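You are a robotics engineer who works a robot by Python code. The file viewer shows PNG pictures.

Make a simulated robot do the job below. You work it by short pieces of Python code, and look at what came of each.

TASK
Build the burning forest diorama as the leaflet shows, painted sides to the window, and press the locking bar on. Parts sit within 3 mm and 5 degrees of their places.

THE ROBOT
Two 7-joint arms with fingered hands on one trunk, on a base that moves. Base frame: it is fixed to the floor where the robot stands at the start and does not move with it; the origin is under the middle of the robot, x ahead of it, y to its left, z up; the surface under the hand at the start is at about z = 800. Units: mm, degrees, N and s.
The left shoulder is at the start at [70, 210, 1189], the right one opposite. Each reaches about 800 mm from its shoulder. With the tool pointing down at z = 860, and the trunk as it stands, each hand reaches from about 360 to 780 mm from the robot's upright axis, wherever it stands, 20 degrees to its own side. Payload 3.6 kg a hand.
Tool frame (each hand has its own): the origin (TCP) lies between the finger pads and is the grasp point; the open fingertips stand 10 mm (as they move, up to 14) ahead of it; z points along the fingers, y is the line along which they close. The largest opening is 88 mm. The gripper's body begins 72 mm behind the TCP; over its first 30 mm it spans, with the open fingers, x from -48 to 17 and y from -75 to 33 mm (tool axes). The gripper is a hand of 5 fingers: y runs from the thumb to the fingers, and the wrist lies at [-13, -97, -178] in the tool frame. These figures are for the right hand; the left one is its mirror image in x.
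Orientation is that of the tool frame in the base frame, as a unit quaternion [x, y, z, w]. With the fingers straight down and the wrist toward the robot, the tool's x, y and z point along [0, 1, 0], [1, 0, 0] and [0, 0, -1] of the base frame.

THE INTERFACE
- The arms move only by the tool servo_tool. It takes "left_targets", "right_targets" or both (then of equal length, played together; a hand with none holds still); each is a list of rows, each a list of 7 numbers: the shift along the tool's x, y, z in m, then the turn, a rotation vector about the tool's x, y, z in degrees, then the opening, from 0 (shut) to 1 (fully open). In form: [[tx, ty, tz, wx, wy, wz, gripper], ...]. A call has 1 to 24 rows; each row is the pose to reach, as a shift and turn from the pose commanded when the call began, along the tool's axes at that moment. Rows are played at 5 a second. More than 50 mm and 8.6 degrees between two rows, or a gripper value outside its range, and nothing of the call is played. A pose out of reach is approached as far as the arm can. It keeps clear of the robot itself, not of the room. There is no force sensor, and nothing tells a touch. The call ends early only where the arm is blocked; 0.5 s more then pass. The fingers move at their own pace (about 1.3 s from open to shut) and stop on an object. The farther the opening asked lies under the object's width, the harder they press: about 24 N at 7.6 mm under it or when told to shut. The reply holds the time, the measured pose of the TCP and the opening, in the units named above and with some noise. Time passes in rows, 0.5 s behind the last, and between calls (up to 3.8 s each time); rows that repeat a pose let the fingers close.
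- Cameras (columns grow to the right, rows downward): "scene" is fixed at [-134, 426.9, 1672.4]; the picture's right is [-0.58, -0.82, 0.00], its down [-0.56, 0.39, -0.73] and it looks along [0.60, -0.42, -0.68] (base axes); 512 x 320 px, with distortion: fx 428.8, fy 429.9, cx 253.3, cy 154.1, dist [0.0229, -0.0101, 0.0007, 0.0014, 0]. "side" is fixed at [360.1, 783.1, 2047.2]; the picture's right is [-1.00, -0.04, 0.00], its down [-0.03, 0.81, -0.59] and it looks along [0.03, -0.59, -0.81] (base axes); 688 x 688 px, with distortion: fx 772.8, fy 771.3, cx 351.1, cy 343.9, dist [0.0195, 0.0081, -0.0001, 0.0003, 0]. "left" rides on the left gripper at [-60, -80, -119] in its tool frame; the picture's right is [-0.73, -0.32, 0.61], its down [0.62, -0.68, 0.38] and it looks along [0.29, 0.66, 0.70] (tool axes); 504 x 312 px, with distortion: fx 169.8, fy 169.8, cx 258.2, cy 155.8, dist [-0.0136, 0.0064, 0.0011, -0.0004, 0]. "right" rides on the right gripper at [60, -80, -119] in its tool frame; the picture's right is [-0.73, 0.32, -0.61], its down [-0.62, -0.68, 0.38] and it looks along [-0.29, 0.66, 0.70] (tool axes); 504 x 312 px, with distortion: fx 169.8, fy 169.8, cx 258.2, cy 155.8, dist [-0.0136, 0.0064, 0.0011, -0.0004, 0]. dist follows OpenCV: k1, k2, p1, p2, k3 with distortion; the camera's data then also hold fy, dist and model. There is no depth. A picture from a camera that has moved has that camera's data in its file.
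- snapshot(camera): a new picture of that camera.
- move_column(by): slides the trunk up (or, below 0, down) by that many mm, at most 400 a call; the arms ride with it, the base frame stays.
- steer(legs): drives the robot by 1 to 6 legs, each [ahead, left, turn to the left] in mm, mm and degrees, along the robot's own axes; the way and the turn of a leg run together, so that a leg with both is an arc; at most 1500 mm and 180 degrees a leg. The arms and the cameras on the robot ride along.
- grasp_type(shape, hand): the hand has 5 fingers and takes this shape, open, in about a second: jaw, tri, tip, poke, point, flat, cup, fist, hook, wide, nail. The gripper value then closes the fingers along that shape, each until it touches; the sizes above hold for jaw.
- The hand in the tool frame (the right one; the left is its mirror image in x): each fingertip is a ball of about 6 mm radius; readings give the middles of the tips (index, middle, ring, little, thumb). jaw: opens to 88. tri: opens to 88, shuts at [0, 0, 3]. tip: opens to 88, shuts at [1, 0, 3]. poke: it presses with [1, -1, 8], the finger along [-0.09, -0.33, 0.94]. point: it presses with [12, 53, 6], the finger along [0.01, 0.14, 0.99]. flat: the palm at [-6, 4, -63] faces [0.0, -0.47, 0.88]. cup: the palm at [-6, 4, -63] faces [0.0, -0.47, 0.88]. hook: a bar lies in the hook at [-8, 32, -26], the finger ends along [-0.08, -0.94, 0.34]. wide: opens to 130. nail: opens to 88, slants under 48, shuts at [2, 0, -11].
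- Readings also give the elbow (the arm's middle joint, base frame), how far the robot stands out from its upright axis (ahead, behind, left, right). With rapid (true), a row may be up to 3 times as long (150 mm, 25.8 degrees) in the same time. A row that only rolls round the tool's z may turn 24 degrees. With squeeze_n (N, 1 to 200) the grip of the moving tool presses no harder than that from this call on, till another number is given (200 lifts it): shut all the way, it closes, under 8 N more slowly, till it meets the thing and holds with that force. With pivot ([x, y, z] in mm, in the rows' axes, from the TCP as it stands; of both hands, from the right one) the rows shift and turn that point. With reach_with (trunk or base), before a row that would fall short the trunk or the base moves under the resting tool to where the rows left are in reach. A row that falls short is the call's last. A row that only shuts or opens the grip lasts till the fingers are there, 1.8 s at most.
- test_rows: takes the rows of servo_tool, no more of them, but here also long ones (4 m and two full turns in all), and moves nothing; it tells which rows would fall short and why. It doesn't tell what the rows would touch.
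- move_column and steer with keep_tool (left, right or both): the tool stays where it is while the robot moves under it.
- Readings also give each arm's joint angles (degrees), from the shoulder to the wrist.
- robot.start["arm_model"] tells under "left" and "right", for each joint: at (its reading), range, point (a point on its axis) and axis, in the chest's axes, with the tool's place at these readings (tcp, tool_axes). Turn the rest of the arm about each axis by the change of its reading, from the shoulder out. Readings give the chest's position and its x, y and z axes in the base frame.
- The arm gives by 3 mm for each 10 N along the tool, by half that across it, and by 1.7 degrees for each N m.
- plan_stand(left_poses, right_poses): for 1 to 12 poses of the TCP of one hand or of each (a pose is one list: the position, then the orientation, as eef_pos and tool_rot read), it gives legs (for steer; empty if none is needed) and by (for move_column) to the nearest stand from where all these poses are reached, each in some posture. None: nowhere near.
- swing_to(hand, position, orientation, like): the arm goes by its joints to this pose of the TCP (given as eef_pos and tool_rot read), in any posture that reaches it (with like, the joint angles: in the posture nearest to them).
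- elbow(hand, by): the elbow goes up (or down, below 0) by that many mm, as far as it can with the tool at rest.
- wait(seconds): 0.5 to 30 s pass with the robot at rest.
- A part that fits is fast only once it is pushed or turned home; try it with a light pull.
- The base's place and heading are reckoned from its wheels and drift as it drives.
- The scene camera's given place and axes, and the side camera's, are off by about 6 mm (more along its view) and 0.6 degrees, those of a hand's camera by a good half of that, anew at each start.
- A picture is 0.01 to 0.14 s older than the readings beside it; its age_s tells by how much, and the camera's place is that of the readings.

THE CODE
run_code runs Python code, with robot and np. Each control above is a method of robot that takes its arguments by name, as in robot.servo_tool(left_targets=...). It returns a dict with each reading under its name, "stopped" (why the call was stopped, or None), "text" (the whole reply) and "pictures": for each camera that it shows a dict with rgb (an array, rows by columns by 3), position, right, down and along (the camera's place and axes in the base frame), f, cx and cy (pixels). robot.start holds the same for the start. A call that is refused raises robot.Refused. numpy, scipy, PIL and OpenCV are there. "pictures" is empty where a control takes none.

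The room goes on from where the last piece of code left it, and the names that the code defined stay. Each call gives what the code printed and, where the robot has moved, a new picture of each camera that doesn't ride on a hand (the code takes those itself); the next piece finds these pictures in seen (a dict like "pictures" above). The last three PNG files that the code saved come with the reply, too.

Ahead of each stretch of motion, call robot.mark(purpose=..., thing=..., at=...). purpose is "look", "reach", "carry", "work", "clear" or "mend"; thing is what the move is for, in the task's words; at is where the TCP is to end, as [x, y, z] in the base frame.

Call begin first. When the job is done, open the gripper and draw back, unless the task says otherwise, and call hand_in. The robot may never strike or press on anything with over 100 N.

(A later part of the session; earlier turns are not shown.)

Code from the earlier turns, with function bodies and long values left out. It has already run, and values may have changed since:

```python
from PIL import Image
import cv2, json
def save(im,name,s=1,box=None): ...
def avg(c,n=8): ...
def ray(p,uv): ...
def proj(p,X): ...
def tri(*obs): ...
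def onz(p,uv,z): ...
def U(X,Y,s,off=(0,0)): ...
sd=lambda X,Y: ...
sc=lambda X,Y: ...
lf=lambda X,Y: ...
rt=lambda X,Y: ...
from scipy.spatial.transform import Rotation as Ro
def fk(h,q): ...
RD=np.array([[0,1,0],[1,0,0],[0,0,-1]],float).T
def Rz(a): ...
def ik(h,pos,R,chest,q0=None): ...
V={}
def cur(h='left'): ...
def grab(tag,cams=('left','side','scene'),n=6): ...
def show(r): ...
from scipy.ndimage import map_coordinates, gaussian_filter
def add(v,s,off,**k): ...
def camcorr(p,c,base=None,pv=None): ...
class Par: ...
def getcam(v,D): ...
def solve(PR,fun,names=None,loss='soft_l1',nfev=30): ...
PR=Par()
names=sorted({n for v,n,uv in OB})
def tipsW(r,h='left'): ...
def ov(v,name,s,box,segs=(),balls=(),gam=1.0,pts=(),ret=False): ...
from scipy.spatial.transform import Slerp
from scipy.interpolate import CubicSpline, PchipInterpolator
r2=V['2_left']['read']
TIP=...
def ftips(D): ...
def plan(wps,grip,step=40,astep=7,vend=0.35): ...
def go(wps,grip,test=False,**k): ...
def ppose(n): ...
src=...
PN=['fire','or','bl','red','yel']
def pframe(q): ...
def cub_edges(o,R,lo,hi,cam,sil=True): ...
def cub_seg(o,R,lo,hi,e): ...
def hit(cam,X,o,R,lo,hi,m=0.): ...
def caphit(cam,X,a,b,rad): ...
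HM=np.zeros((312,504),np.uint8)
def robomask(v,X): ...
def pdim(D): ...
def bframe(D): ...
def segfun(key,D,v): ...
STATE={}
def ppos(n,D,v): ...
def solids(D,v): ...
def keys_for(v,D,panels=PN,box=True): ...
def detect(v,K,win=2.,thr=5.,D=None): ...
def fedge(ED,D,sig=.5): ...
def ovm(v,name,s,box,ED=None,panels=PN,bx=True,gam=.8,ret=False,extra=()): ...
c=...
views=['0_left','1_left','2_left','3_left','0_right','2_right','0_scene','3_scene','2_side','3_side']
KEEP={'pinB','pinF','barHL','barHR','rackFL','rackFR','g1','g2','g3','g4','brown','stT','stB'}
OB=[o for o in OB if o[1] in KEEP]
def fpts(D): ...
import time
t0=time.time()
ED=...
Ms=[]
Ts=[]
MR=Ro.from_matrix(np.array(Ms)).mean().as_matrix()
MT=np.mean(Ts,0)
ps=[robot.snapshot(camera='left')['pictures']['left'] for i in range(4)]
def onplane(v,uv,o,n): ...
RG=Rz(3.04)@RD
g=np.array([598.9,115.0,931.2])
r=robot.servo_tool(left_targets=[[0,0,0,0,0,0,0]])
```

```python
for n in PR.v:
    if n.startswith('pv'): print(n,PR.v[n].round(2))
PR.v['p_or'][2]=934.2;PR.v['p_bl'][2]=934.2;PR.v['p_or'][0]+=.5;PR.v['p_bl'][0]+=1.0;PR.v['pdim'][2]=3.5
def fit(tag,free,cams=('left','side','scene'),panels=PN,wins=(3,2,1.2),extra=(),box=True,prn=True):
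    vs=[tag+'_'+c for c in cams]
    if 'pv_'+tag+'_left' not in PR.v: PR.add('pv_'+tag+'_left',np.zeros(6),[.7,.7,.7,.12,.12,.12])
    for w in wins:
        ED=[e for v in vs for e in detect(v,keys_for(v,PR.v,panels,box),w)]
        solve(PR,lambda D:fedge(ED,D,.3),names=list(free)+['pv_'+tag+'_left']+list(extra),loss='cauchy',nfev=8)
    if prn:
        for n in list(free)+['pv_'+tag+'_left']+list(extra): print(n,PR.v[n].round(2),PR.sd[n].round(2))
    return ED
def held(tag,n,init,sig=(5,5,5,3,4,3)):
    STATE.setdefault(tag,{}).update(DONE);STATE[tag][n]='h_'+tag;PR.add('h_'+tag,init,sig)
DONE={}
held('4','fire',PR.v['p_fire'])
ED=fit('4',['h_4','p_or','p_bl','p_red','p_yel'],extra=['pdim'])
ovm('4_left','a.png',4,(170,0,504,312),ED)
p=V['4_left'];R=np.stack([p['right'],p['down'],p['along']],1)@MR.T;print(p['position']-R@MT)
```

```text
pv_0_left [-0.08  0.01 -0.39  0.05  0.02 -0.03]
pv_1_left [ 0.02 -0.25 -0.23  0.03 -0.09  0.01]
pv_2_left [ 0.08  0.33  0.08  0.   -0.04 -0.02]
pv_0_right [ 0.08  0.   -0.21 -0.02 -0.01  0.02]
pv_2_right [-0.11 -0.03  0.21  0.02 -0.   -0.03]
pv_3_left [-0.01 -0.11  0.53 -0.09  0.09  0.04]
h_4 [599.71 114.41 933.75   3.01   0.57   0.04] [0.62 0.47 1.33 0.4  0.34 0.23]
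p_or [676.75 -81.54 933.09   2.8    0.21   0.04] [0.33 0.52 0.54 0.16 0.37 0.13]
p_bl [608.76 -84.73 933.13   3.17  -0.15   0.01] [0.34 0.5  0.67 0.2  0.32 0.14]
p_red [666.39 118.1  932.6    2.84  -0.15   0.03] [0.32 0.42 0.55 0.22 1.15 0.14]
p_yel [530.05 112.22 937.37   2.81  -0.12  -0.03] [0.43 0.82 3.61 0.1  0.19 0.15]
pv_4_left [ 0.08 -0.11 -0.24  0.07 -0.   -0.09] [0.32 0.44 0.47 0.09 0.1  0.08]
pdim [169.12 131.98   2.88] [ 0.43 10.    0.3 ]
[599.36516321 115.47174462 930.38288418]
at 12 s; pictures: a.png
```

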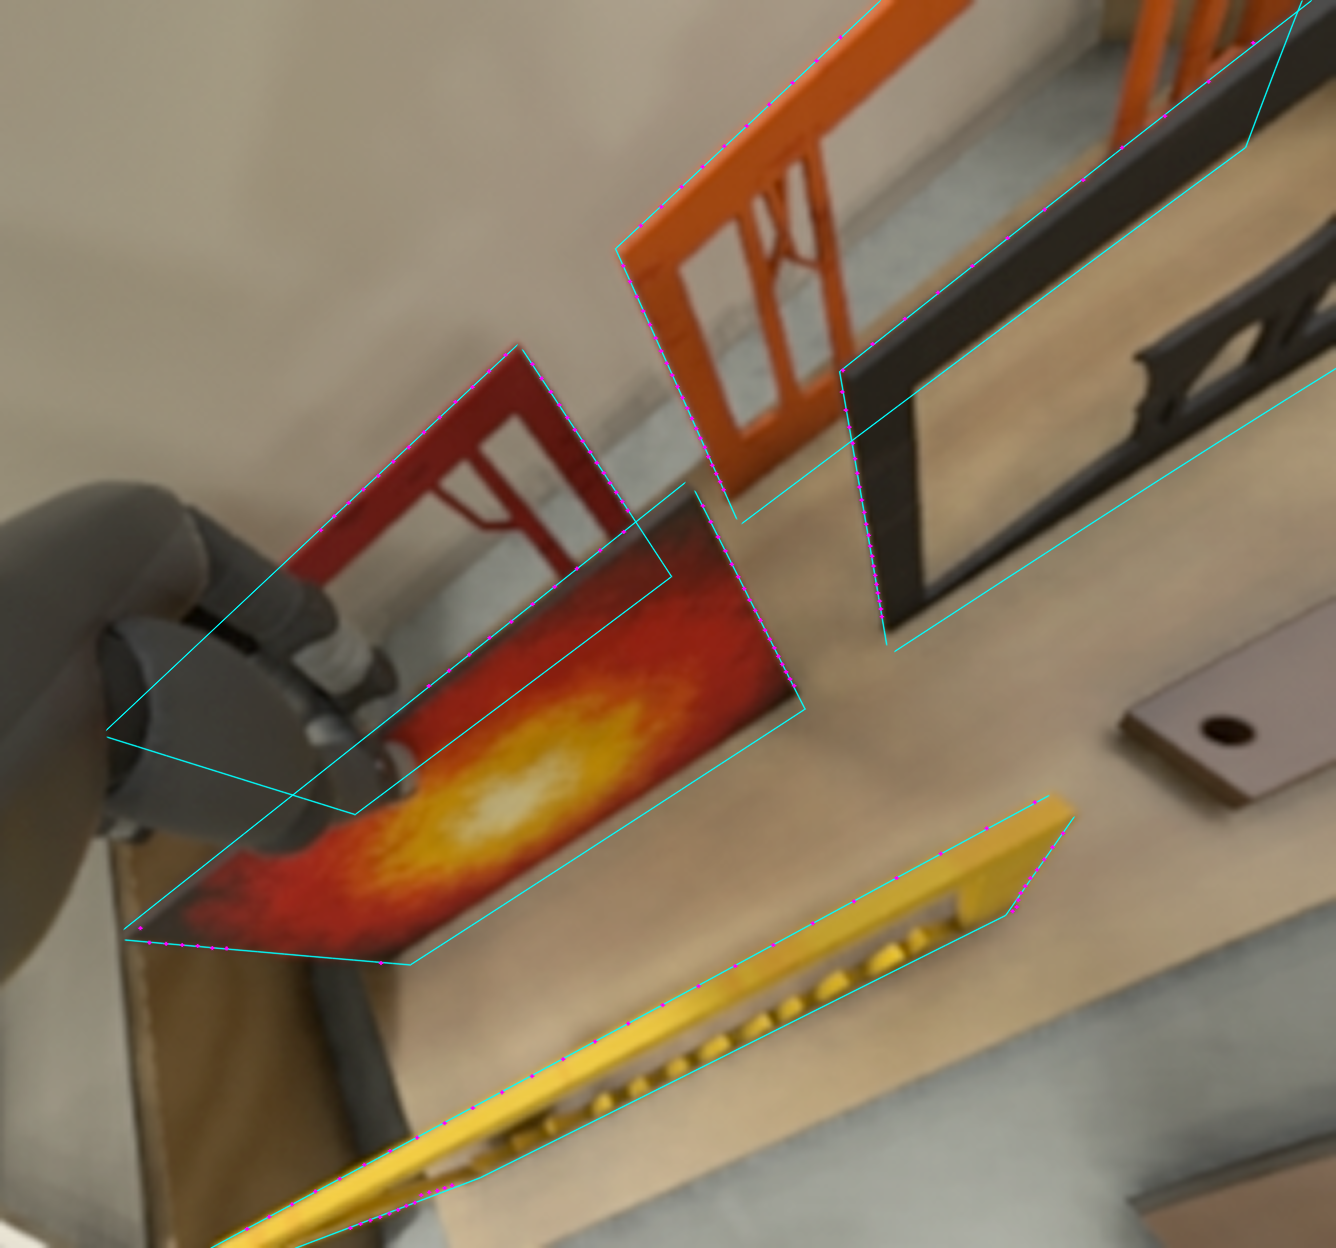

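```python
robot.mark(purpose='carry',thing='fire backdrop panel',at=[401,354,950])
p0,R0=cur()
rows=[[0,0,-d/1000,0,0,0,0] for d in(4,11,21,36,60,90,120,144,157)]
r=robot.servo_tool(left_targets=rows);show(r);print(r['left_fingertips'])
grab('5')
held('5','fire',PR.v['h_4']+[0,0,157,0,0,0])
ovm('5_left','a.png',4,(170,0,504,312),panels=['fire'],bx=False);ovm('5_side','b.png',9,(170,310,300,470),panels=['fire'],bx=False)
```

```text
t 14.2 stop None pos [596.8, 113.2, 1090.2] rot [0.689, 0.724, 0.002, 0.0] open 0.1 q [59.2, 47.9, -60.7, 98.5, 43.0, -72.8, 49.1] elbow [272.1, 305.3, 1237.6] chest [4.3, -116.6, 1339.4]
[[-7.5, 5.4, 3.3], [7.2, 4.9, 3.2], [21.0, -4.5, -55.1], [30.9, -4.9, -60.1], [-0.3, -3.8, 2.3]]
at 14 s; pictures: scene, side, a.png, b.png
```

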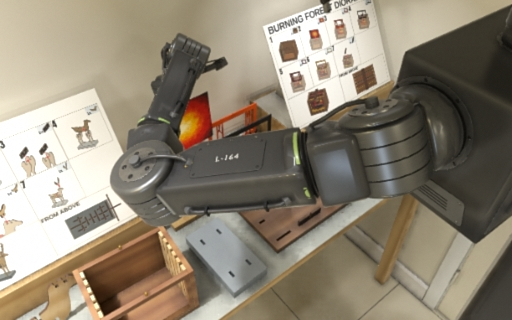

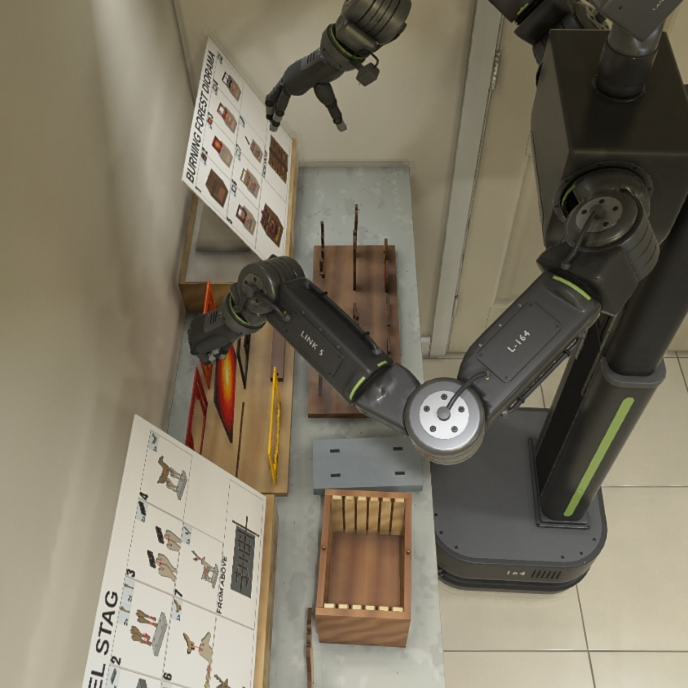

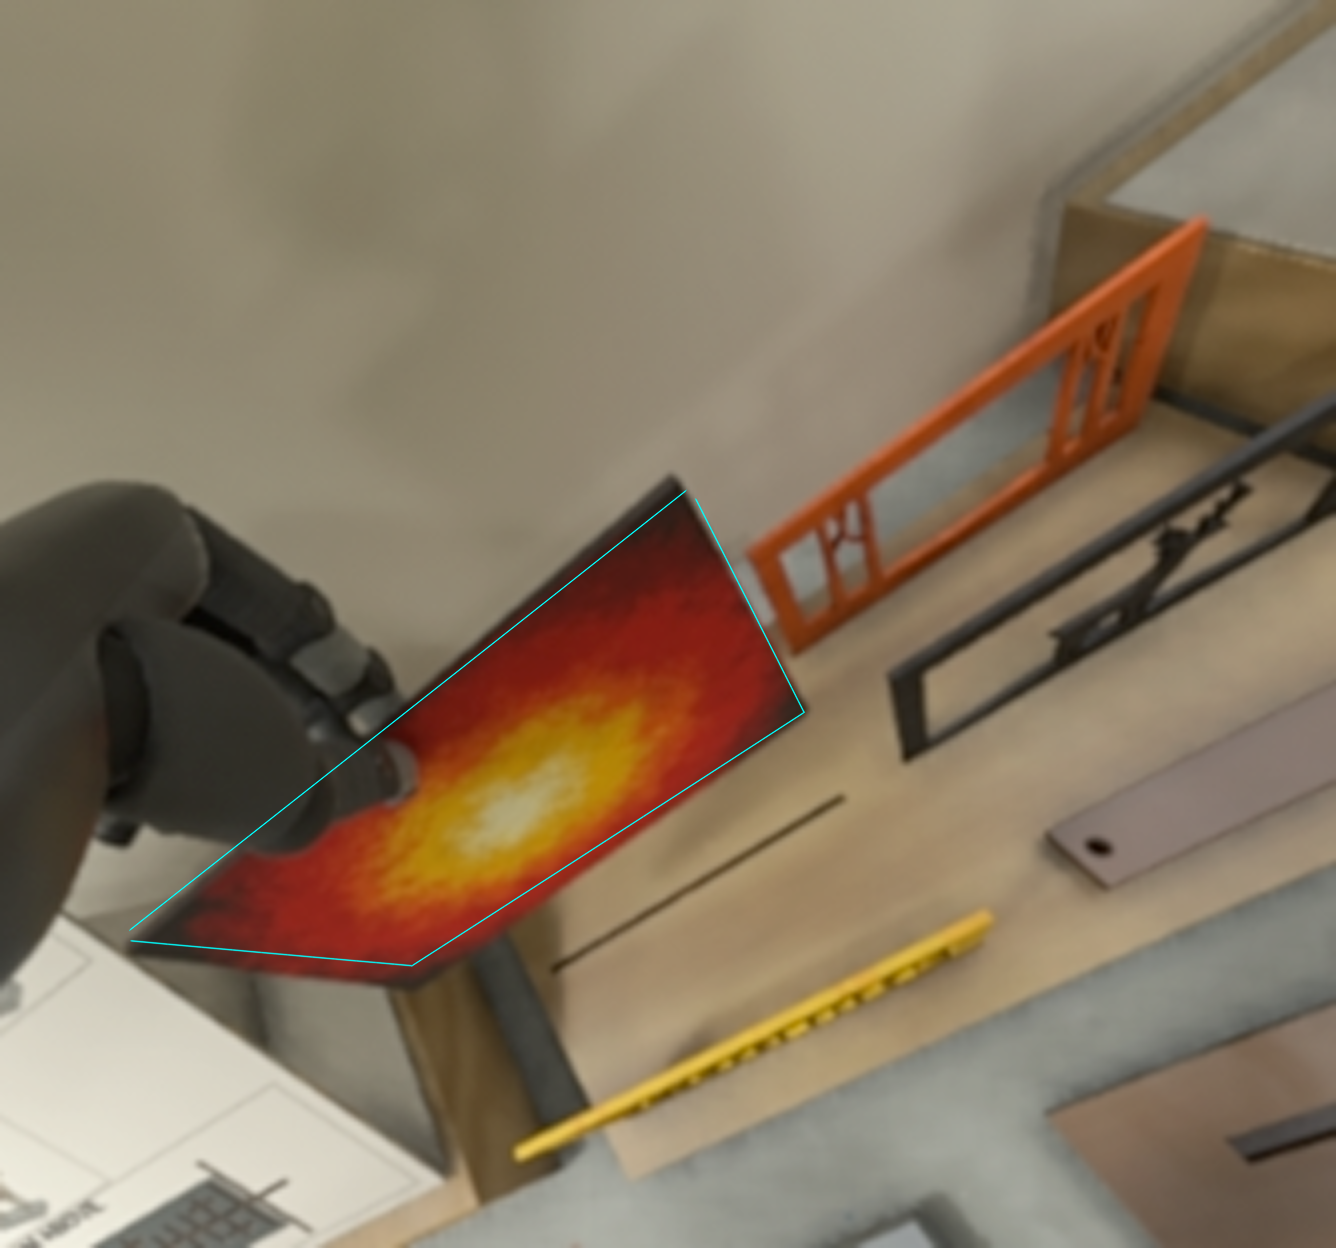

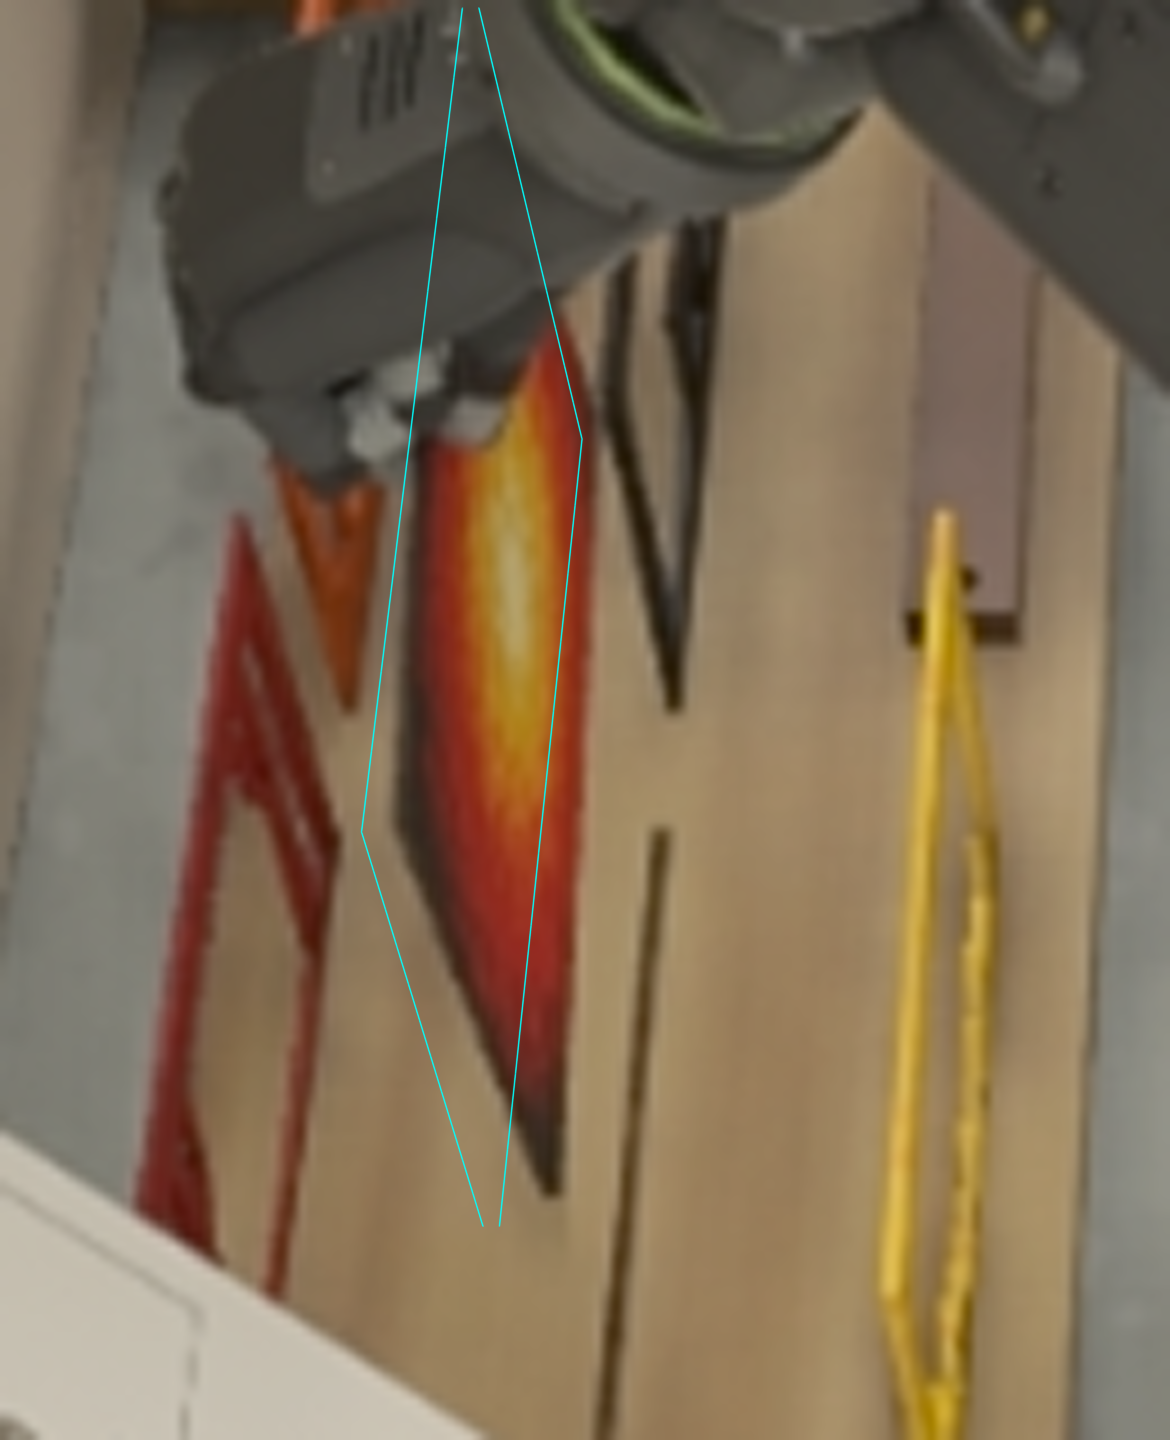

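```python
for n in PN:
    PR.v['p_'+n][2]=933.7;PR.prior['p_'+n]=(PR.v['p_'+n].copy(),np.array([3,3,.3,1,2,.1]))
def cornerinit(nm,obs):
    def f(D):
        o,R=pframe(D[nm]);W,H,T=D['pdim'];C={'TL':[0,W/2,0],'TR':[0,-W/2,0],'BL':[0,W/2,-H],'BR':[0,-W/2,-H]}
        return np.concatenate([proj(getcam(v,D),o+R@C[k])[0]-uv for v,k,uv in obs])
    solve(PR,f,names=[nm,'pdim']);print(PR.v[nm].round(1),PR.v['pdim'])
PR.prior['pdim']=(np.array([168.9,130,2.9]),np.array([.3,10,.15]))
cornerinit('h_5',[('5_left',k,U(*xy,4,(170,0))) for k,xy in dict(TR=(675,477),BR=(805,712),BL=(418,990),TL=(128,950)).items()]+[('5_side',k,U(*xy,9,(170,310))) for k,xy in dict(TL=(402,830),BL=(552,1195)).items()])
ED=fit('5',['h_5'],wins=(2,1.2),extra=['pdim'])
def toolpose(tag):
    p=V[tag+'_left'];pv=PR.v.get('pv_'+tag+'_left',np.zeros(6))
    A=Ro.from_rotvec(np.radians(pv[3:])).as_matrix()@np.stack([p['right'],p['down'],p['along']],1);u,_,vt=np.linalg.svd(A@MR.T);R=u@vt
    return p['position']+pv[:3]-R@MT,R
def inhand(tag):
    T,R=toolpose(tag);o,Rp=pframe(PR.v['h_'+tag]);a=R.T@(o-T);Q=R.T@Rp
    print('tool',T.round(1),Ro.from_matrix(R@RD.T).as_euler('ZYX',degrees=True).round(2),'in hand',a.round(2),Ro.from_matrix(RD@Q).as_euler('ZYX',degrees=True).round(2));return a,Q
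inhand('4');inhand('5')
ovm('5_left','a.png',4,(170,0,504,312),ED);ovm('5_side','b.png',9,(170,310,300,470),ED)
```

```text
[ 599.4  114.2 1092.4    5.8    3.7   -0.1] [168.87072392 128.33589662   2.9       ]
h_5 [ 598.68  113.9  1092.28    5.64    3.67    0.04] [0.28 0.37 0.64 0.14 0.17 0.18]
pv_5_left [-0.69 -0.42 -0.33  0.03  0.15  0.02] [0.34 0.42 0.47 0.07 0.07 0.04]
pdim [169.04 128.28   2.99] [0.22 1.07 0.1 ]
tool [599.6 115.4 930.2] [ 2.76 -0.12  0.23] in hand [-0.96  0.11 -3.51] [ 0.25  0.69 -0.19]
tool [ 598.4  114.6 1089. ] [ 2.78 -0.    0.18] in hand [-0.7   0.22 -3.25] [ 2.85  3.68 -0.14]
at 14 s; pictures: a.png, b.png
```

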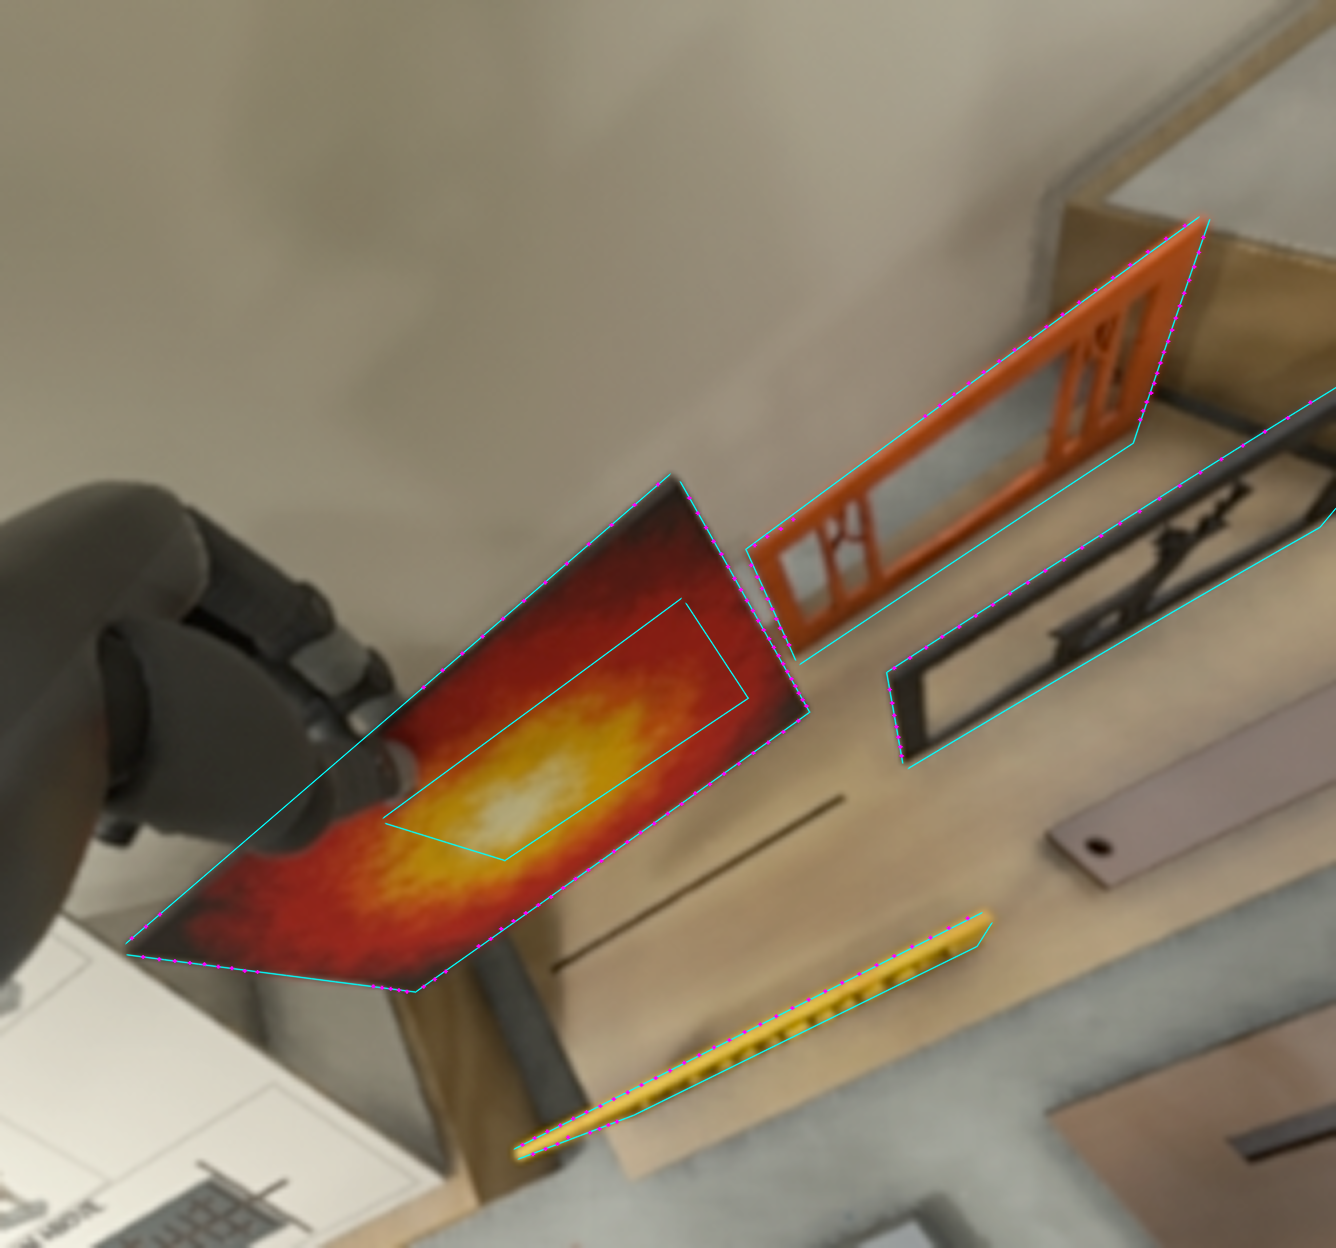

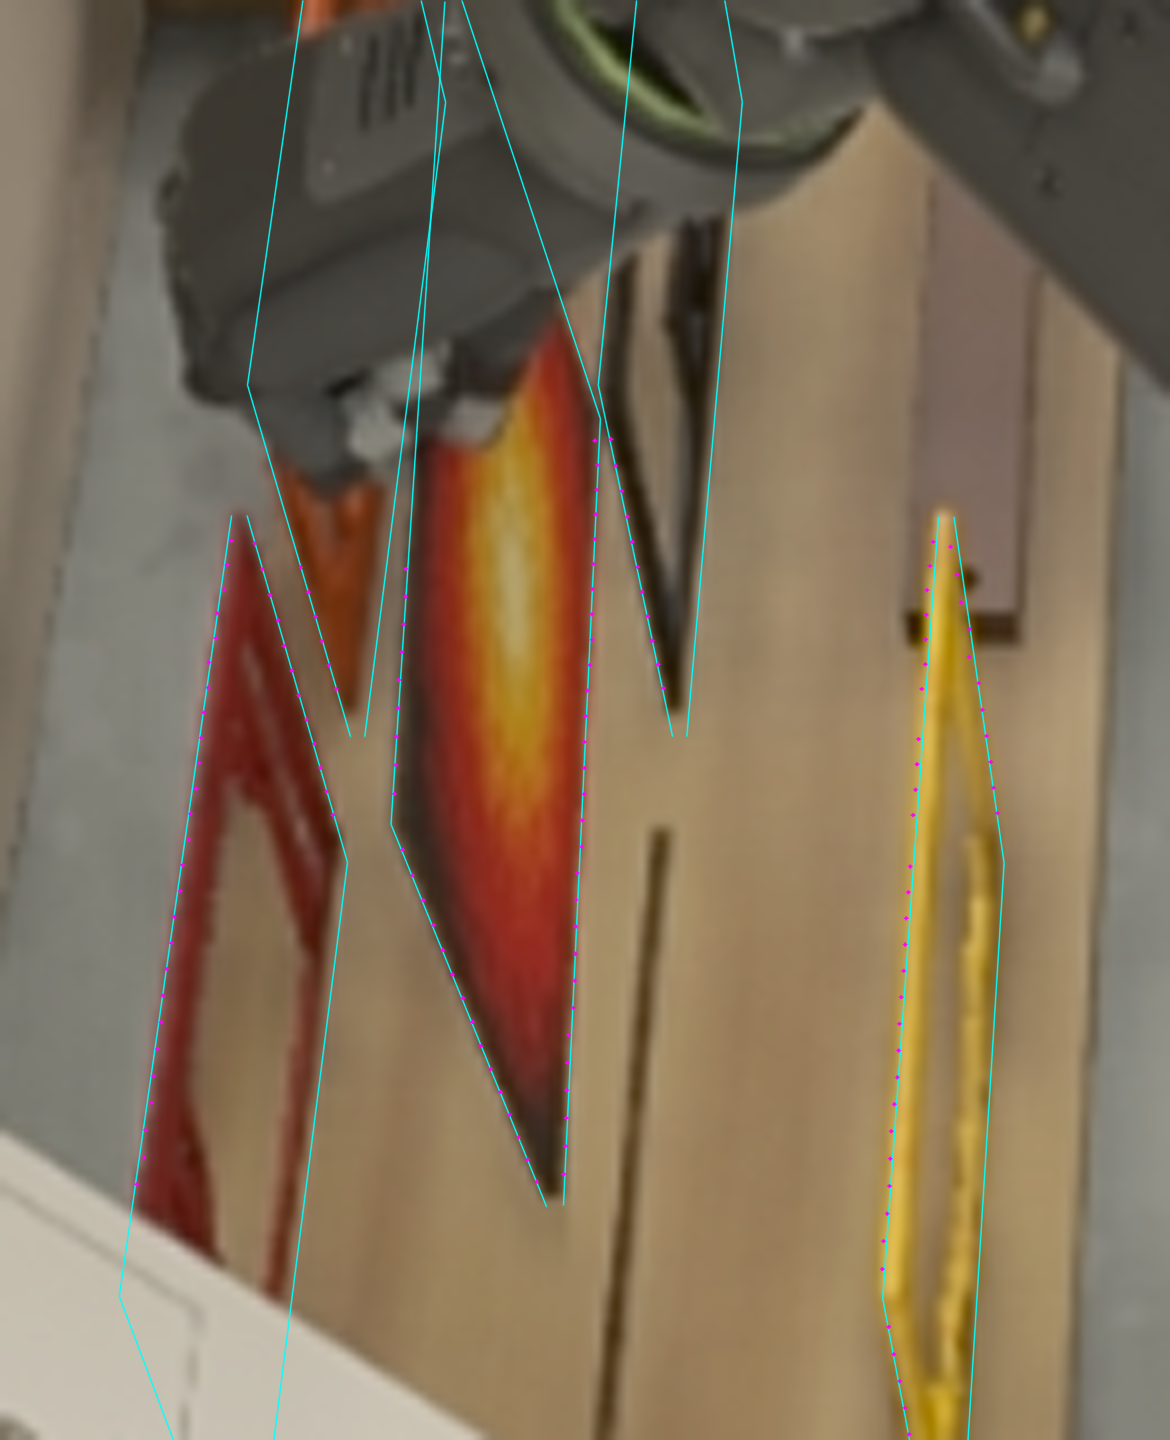

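```python
def cur(h='left'):
    p=robot.snapshot(camera='left')['pictures']['left']
    u,_,vt=np.linalg.svd(np.stack([p['right'],p['down'],p['along']],1)@MR.T);R=u@vt
    return p['position']-R@MT,R
def slotpose(k,h):
    """panel top-centre pose with its bottom edge h mm above the box's rim"""
    o,R=bframe(PR.v);return o+R@[(2-k)*19.,0,h+PR.v['pdim'][1]],R
def tool_for(pp,ih):
    o,Rp=pp;a,Q=ih;R=Rp@Q.T;return o-R@a,R
def rel(tag,k):
    o,Rp=pframe(PR.v['h_'+tag]);b,Rb=bframe(PR.v);W,H,T=PR.v['pdim']
    for nm,c in(('BL',[0,W/2,-H]),('BR',[0,-W/2,-H]),('Bmid',[0,0,-H]),('Tmid',[0,0,0])): print(nm,(Rb.T@(o+Rp@c-b)-[(2-k)*19.,c[1],0]).round(2),end='  ')
    print()
def predict(tag,n,ih):
    T,R=toolpose(tag);held(tag,n,np.r_[T+R@ih[0],Ro.from_matrix(R@ih[1]).as_euler('ZYX',degrees=True)])
ih=inhand('5')
Tt,Rt=tool_for(slotpose(0,7),ih);print(Tt)
wps=[(np.array([490,175,1094.]),Rt),(Tt+[8,-30,14],Rt),(Tt,Rt)]
go(wps,0,test=True,step=35)
r=go(wps,0,step=35);print(r['left_fingertips'])
grab('6');predict('6','fire',ih)
ovm('6_left','a.png',5,(190,90,470,312),panels=['fire']);ovm('6_side','b.png',8,(290,440,440,660),panels=['fire'])
```

```text
tool [ 598.4  114.6 1089. ] [ 2.78 -0.    0.18] in hand [-0.7   0.22 -3.25] [ 2.85  3.68 -0.14]
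[ 402.19895731  354.55000015 1077.02354619]
13 every row is in reach
left fingertips at the last pose, as now bent (base frame): [[405.0, 346.0, 1073.0], [405.0, 361.0, 1074.0], [393.0, 374.0, 1131.0], [392.0, 384.0, 1135.0], [396.0, 352.0, 1074.0]]
t 17.3 stop None pos [399.8, 354.6, 1076.1] rot [0.723, 0.69, 0.023, 0.021] open 0.1 q [35.4, 107.9, -64.9, 116.5, 72.3, -19.3, 24.8] elbow [40.3, 390.0, 1400.5] chest [1.6, -117.9, 1336.1]
[[-7.5, 5.4, 3.3], [7.2, 4.9, 3.2], [21.0, -4.5, -55.1], [30.7, -3.9, -58.8], [0.0, -3.6, 2.2]]
at 17 s; pictures: scene, side, a.png, b.png
```

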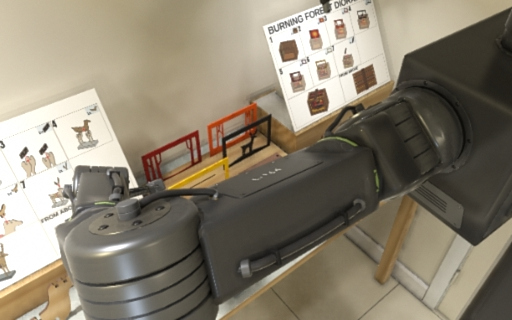

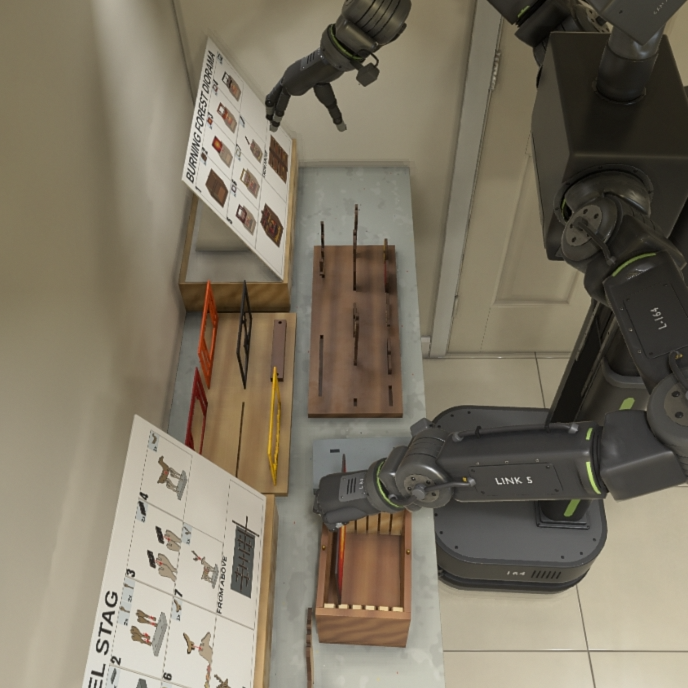

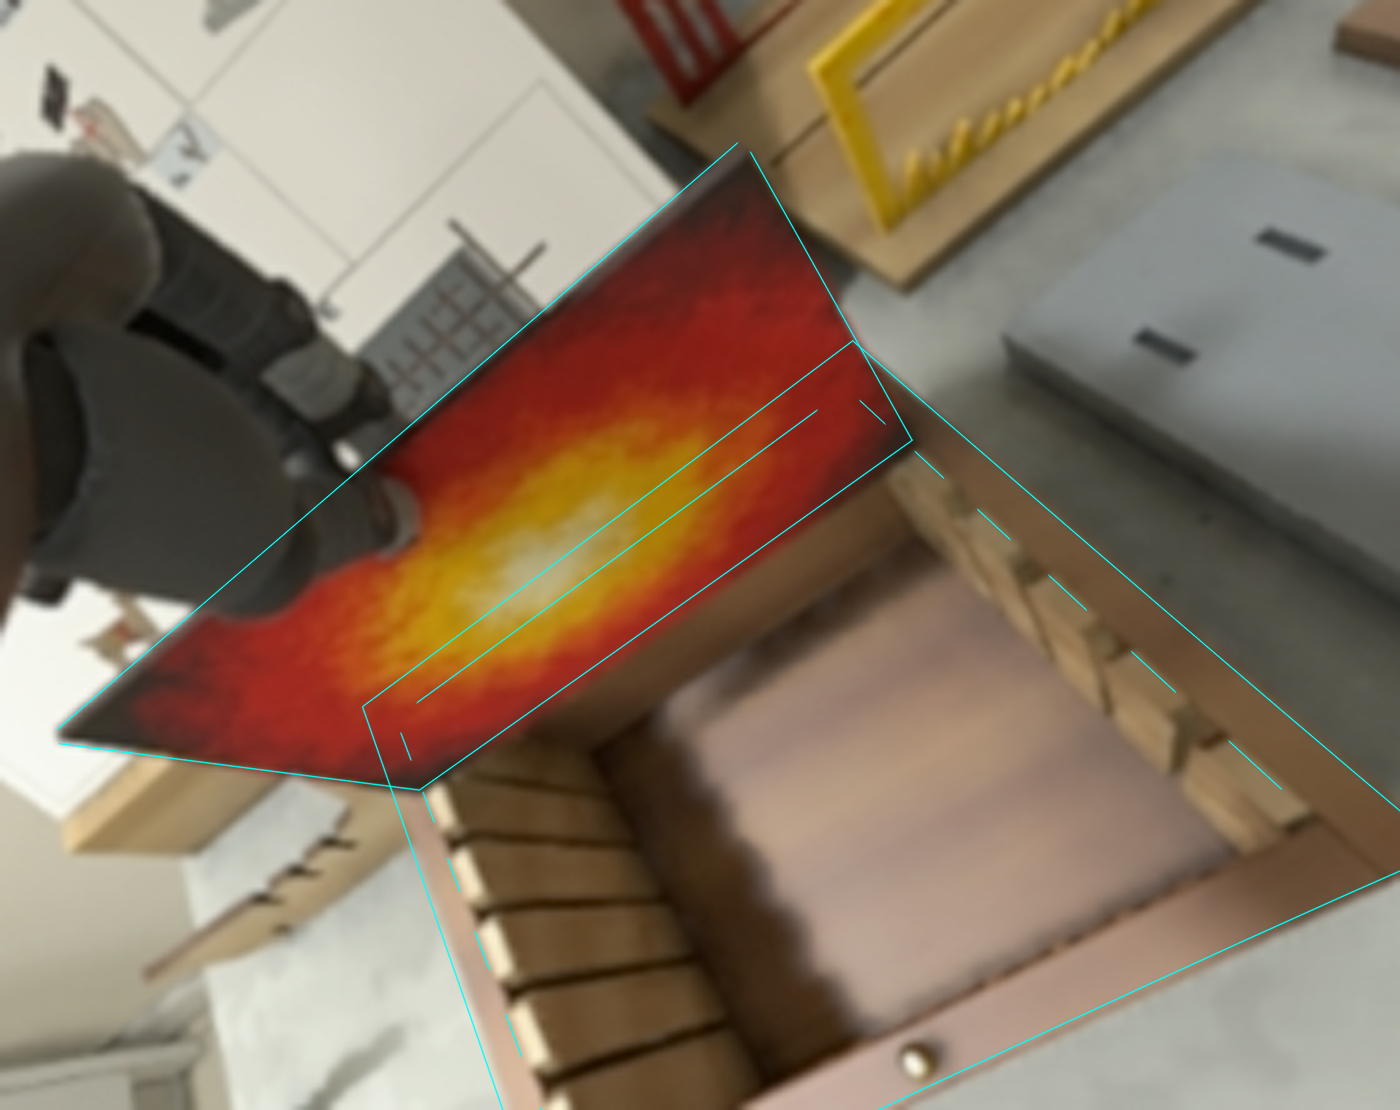

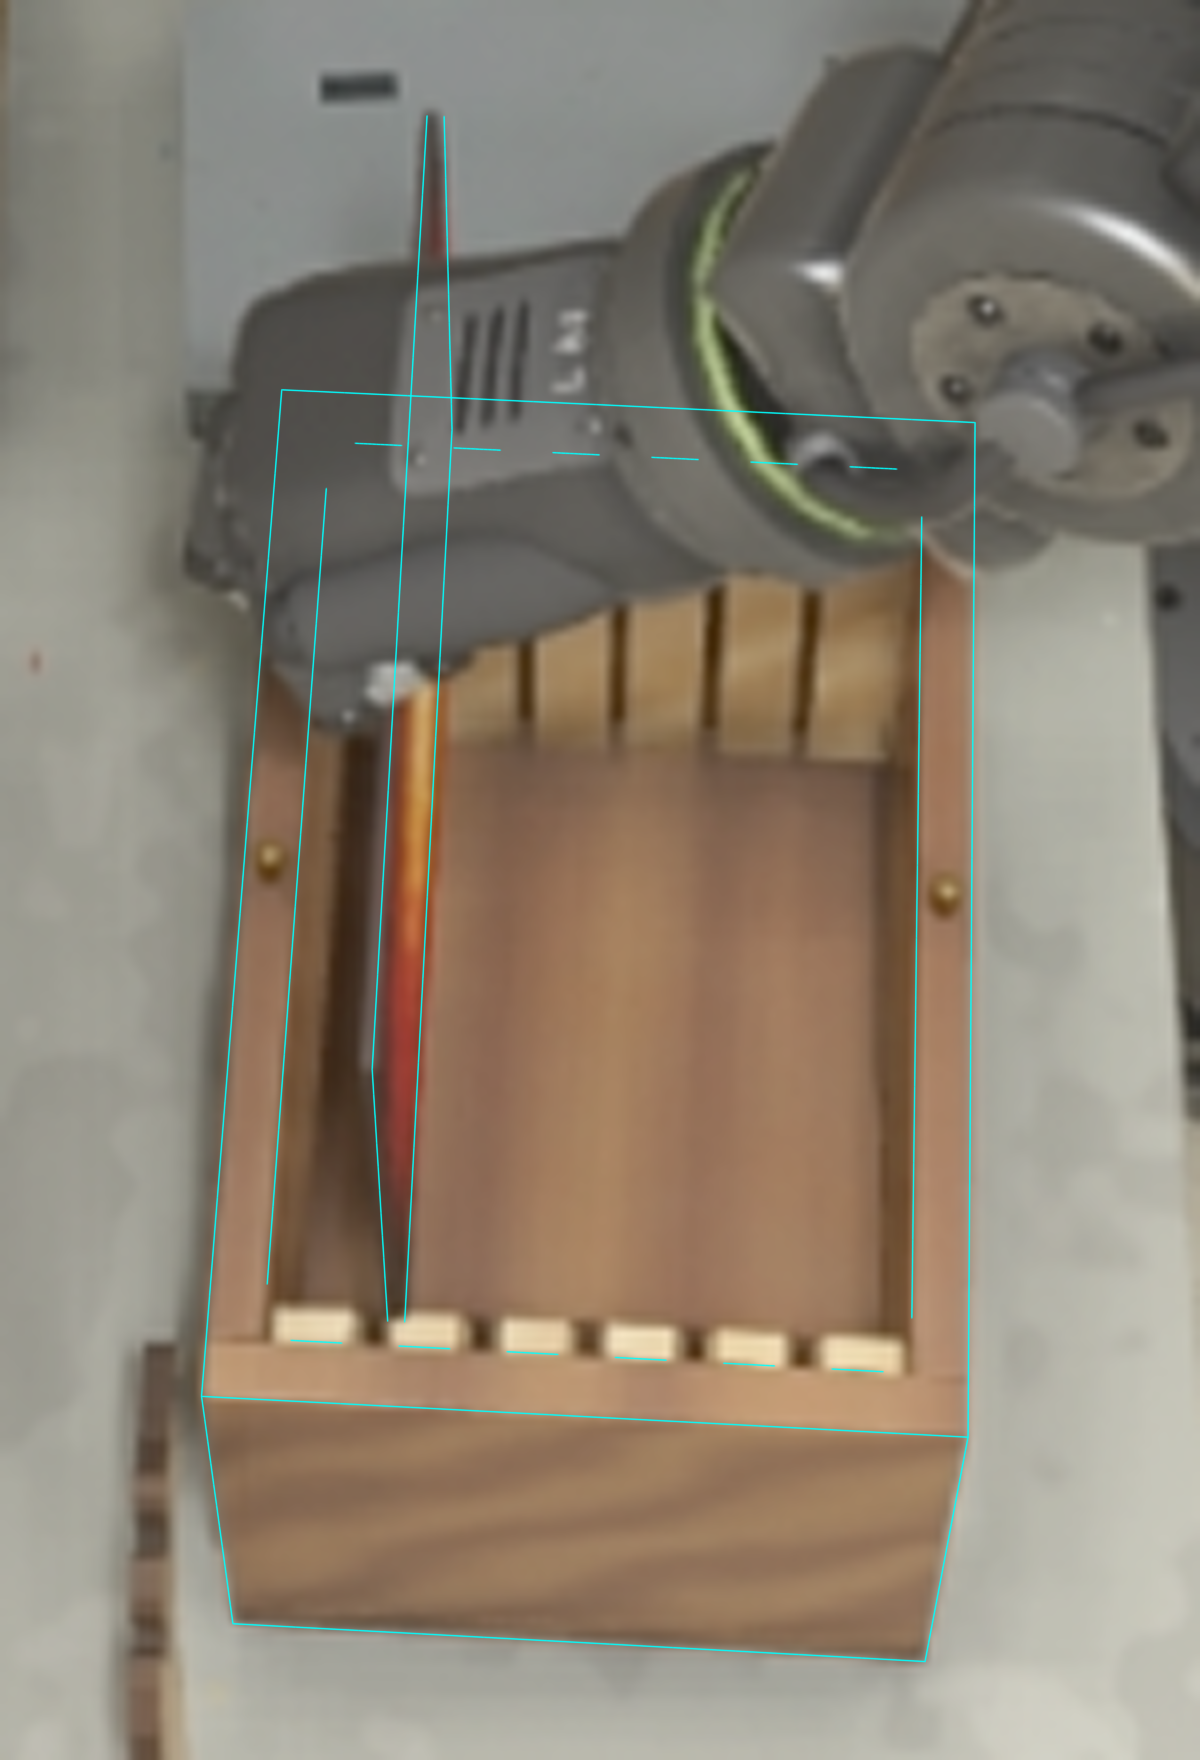

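```python
PR.add('pv_6_left',np.zeros(6),[1.5,1.5,1.5,.3,.3,.3])
ED=fit('6',['h_6'],cams=('left','side'),wins=(2,1.2,1.),extra=['pdim'])
ih6=inhand('6');rel('6',0)
ovm('6_left','a.png',5,(190,90,470,312),ED,panels=['fire'])
im1=ovm('6_left','',16,(345,150,405,205),ED,panels=['fire'],ret=True,gam=.6);im2=ovm('6_left','',16,(245,220,305,275),ED,panels=['fire'],ret=True,gam=.6)
Image.fromarray(np.hstack([im1,im2])).save('b.png')
ovm('6_side','c.png',18,(310,560,380,625),ED,panels=['fire'],gam=.6)
```

```text
h_6 [ 399.79  352.55 1080.33   -0.29    1.15   -0.12] [0.16 0.35 0.42 0.1  0.13 0.18]
pv_6_left [ 0.66 -0.38  0.78  0.28 -0.12 -0.22] [0.37 0.38 0.28 0.08 0.08 0.03]
pdim [168.82 128.24   2.95] [0.2  0.87 0.11]
tool [ 399.6  353.2 1077.3] [-2.87 -3.72  0.42] in hand [-0.62  0.44 -3.05] [ 2.55  4.89 -0.37]
BL [-4.87 -1.56  6.94]  BR [-5.06 -1.56  7.3 ]  Bmid [-4.97 -1.56  7.12]  Tmid [ -2.39  -1.29 135.34]
at 17 s; pictures: a.png, b.png, c.png
```

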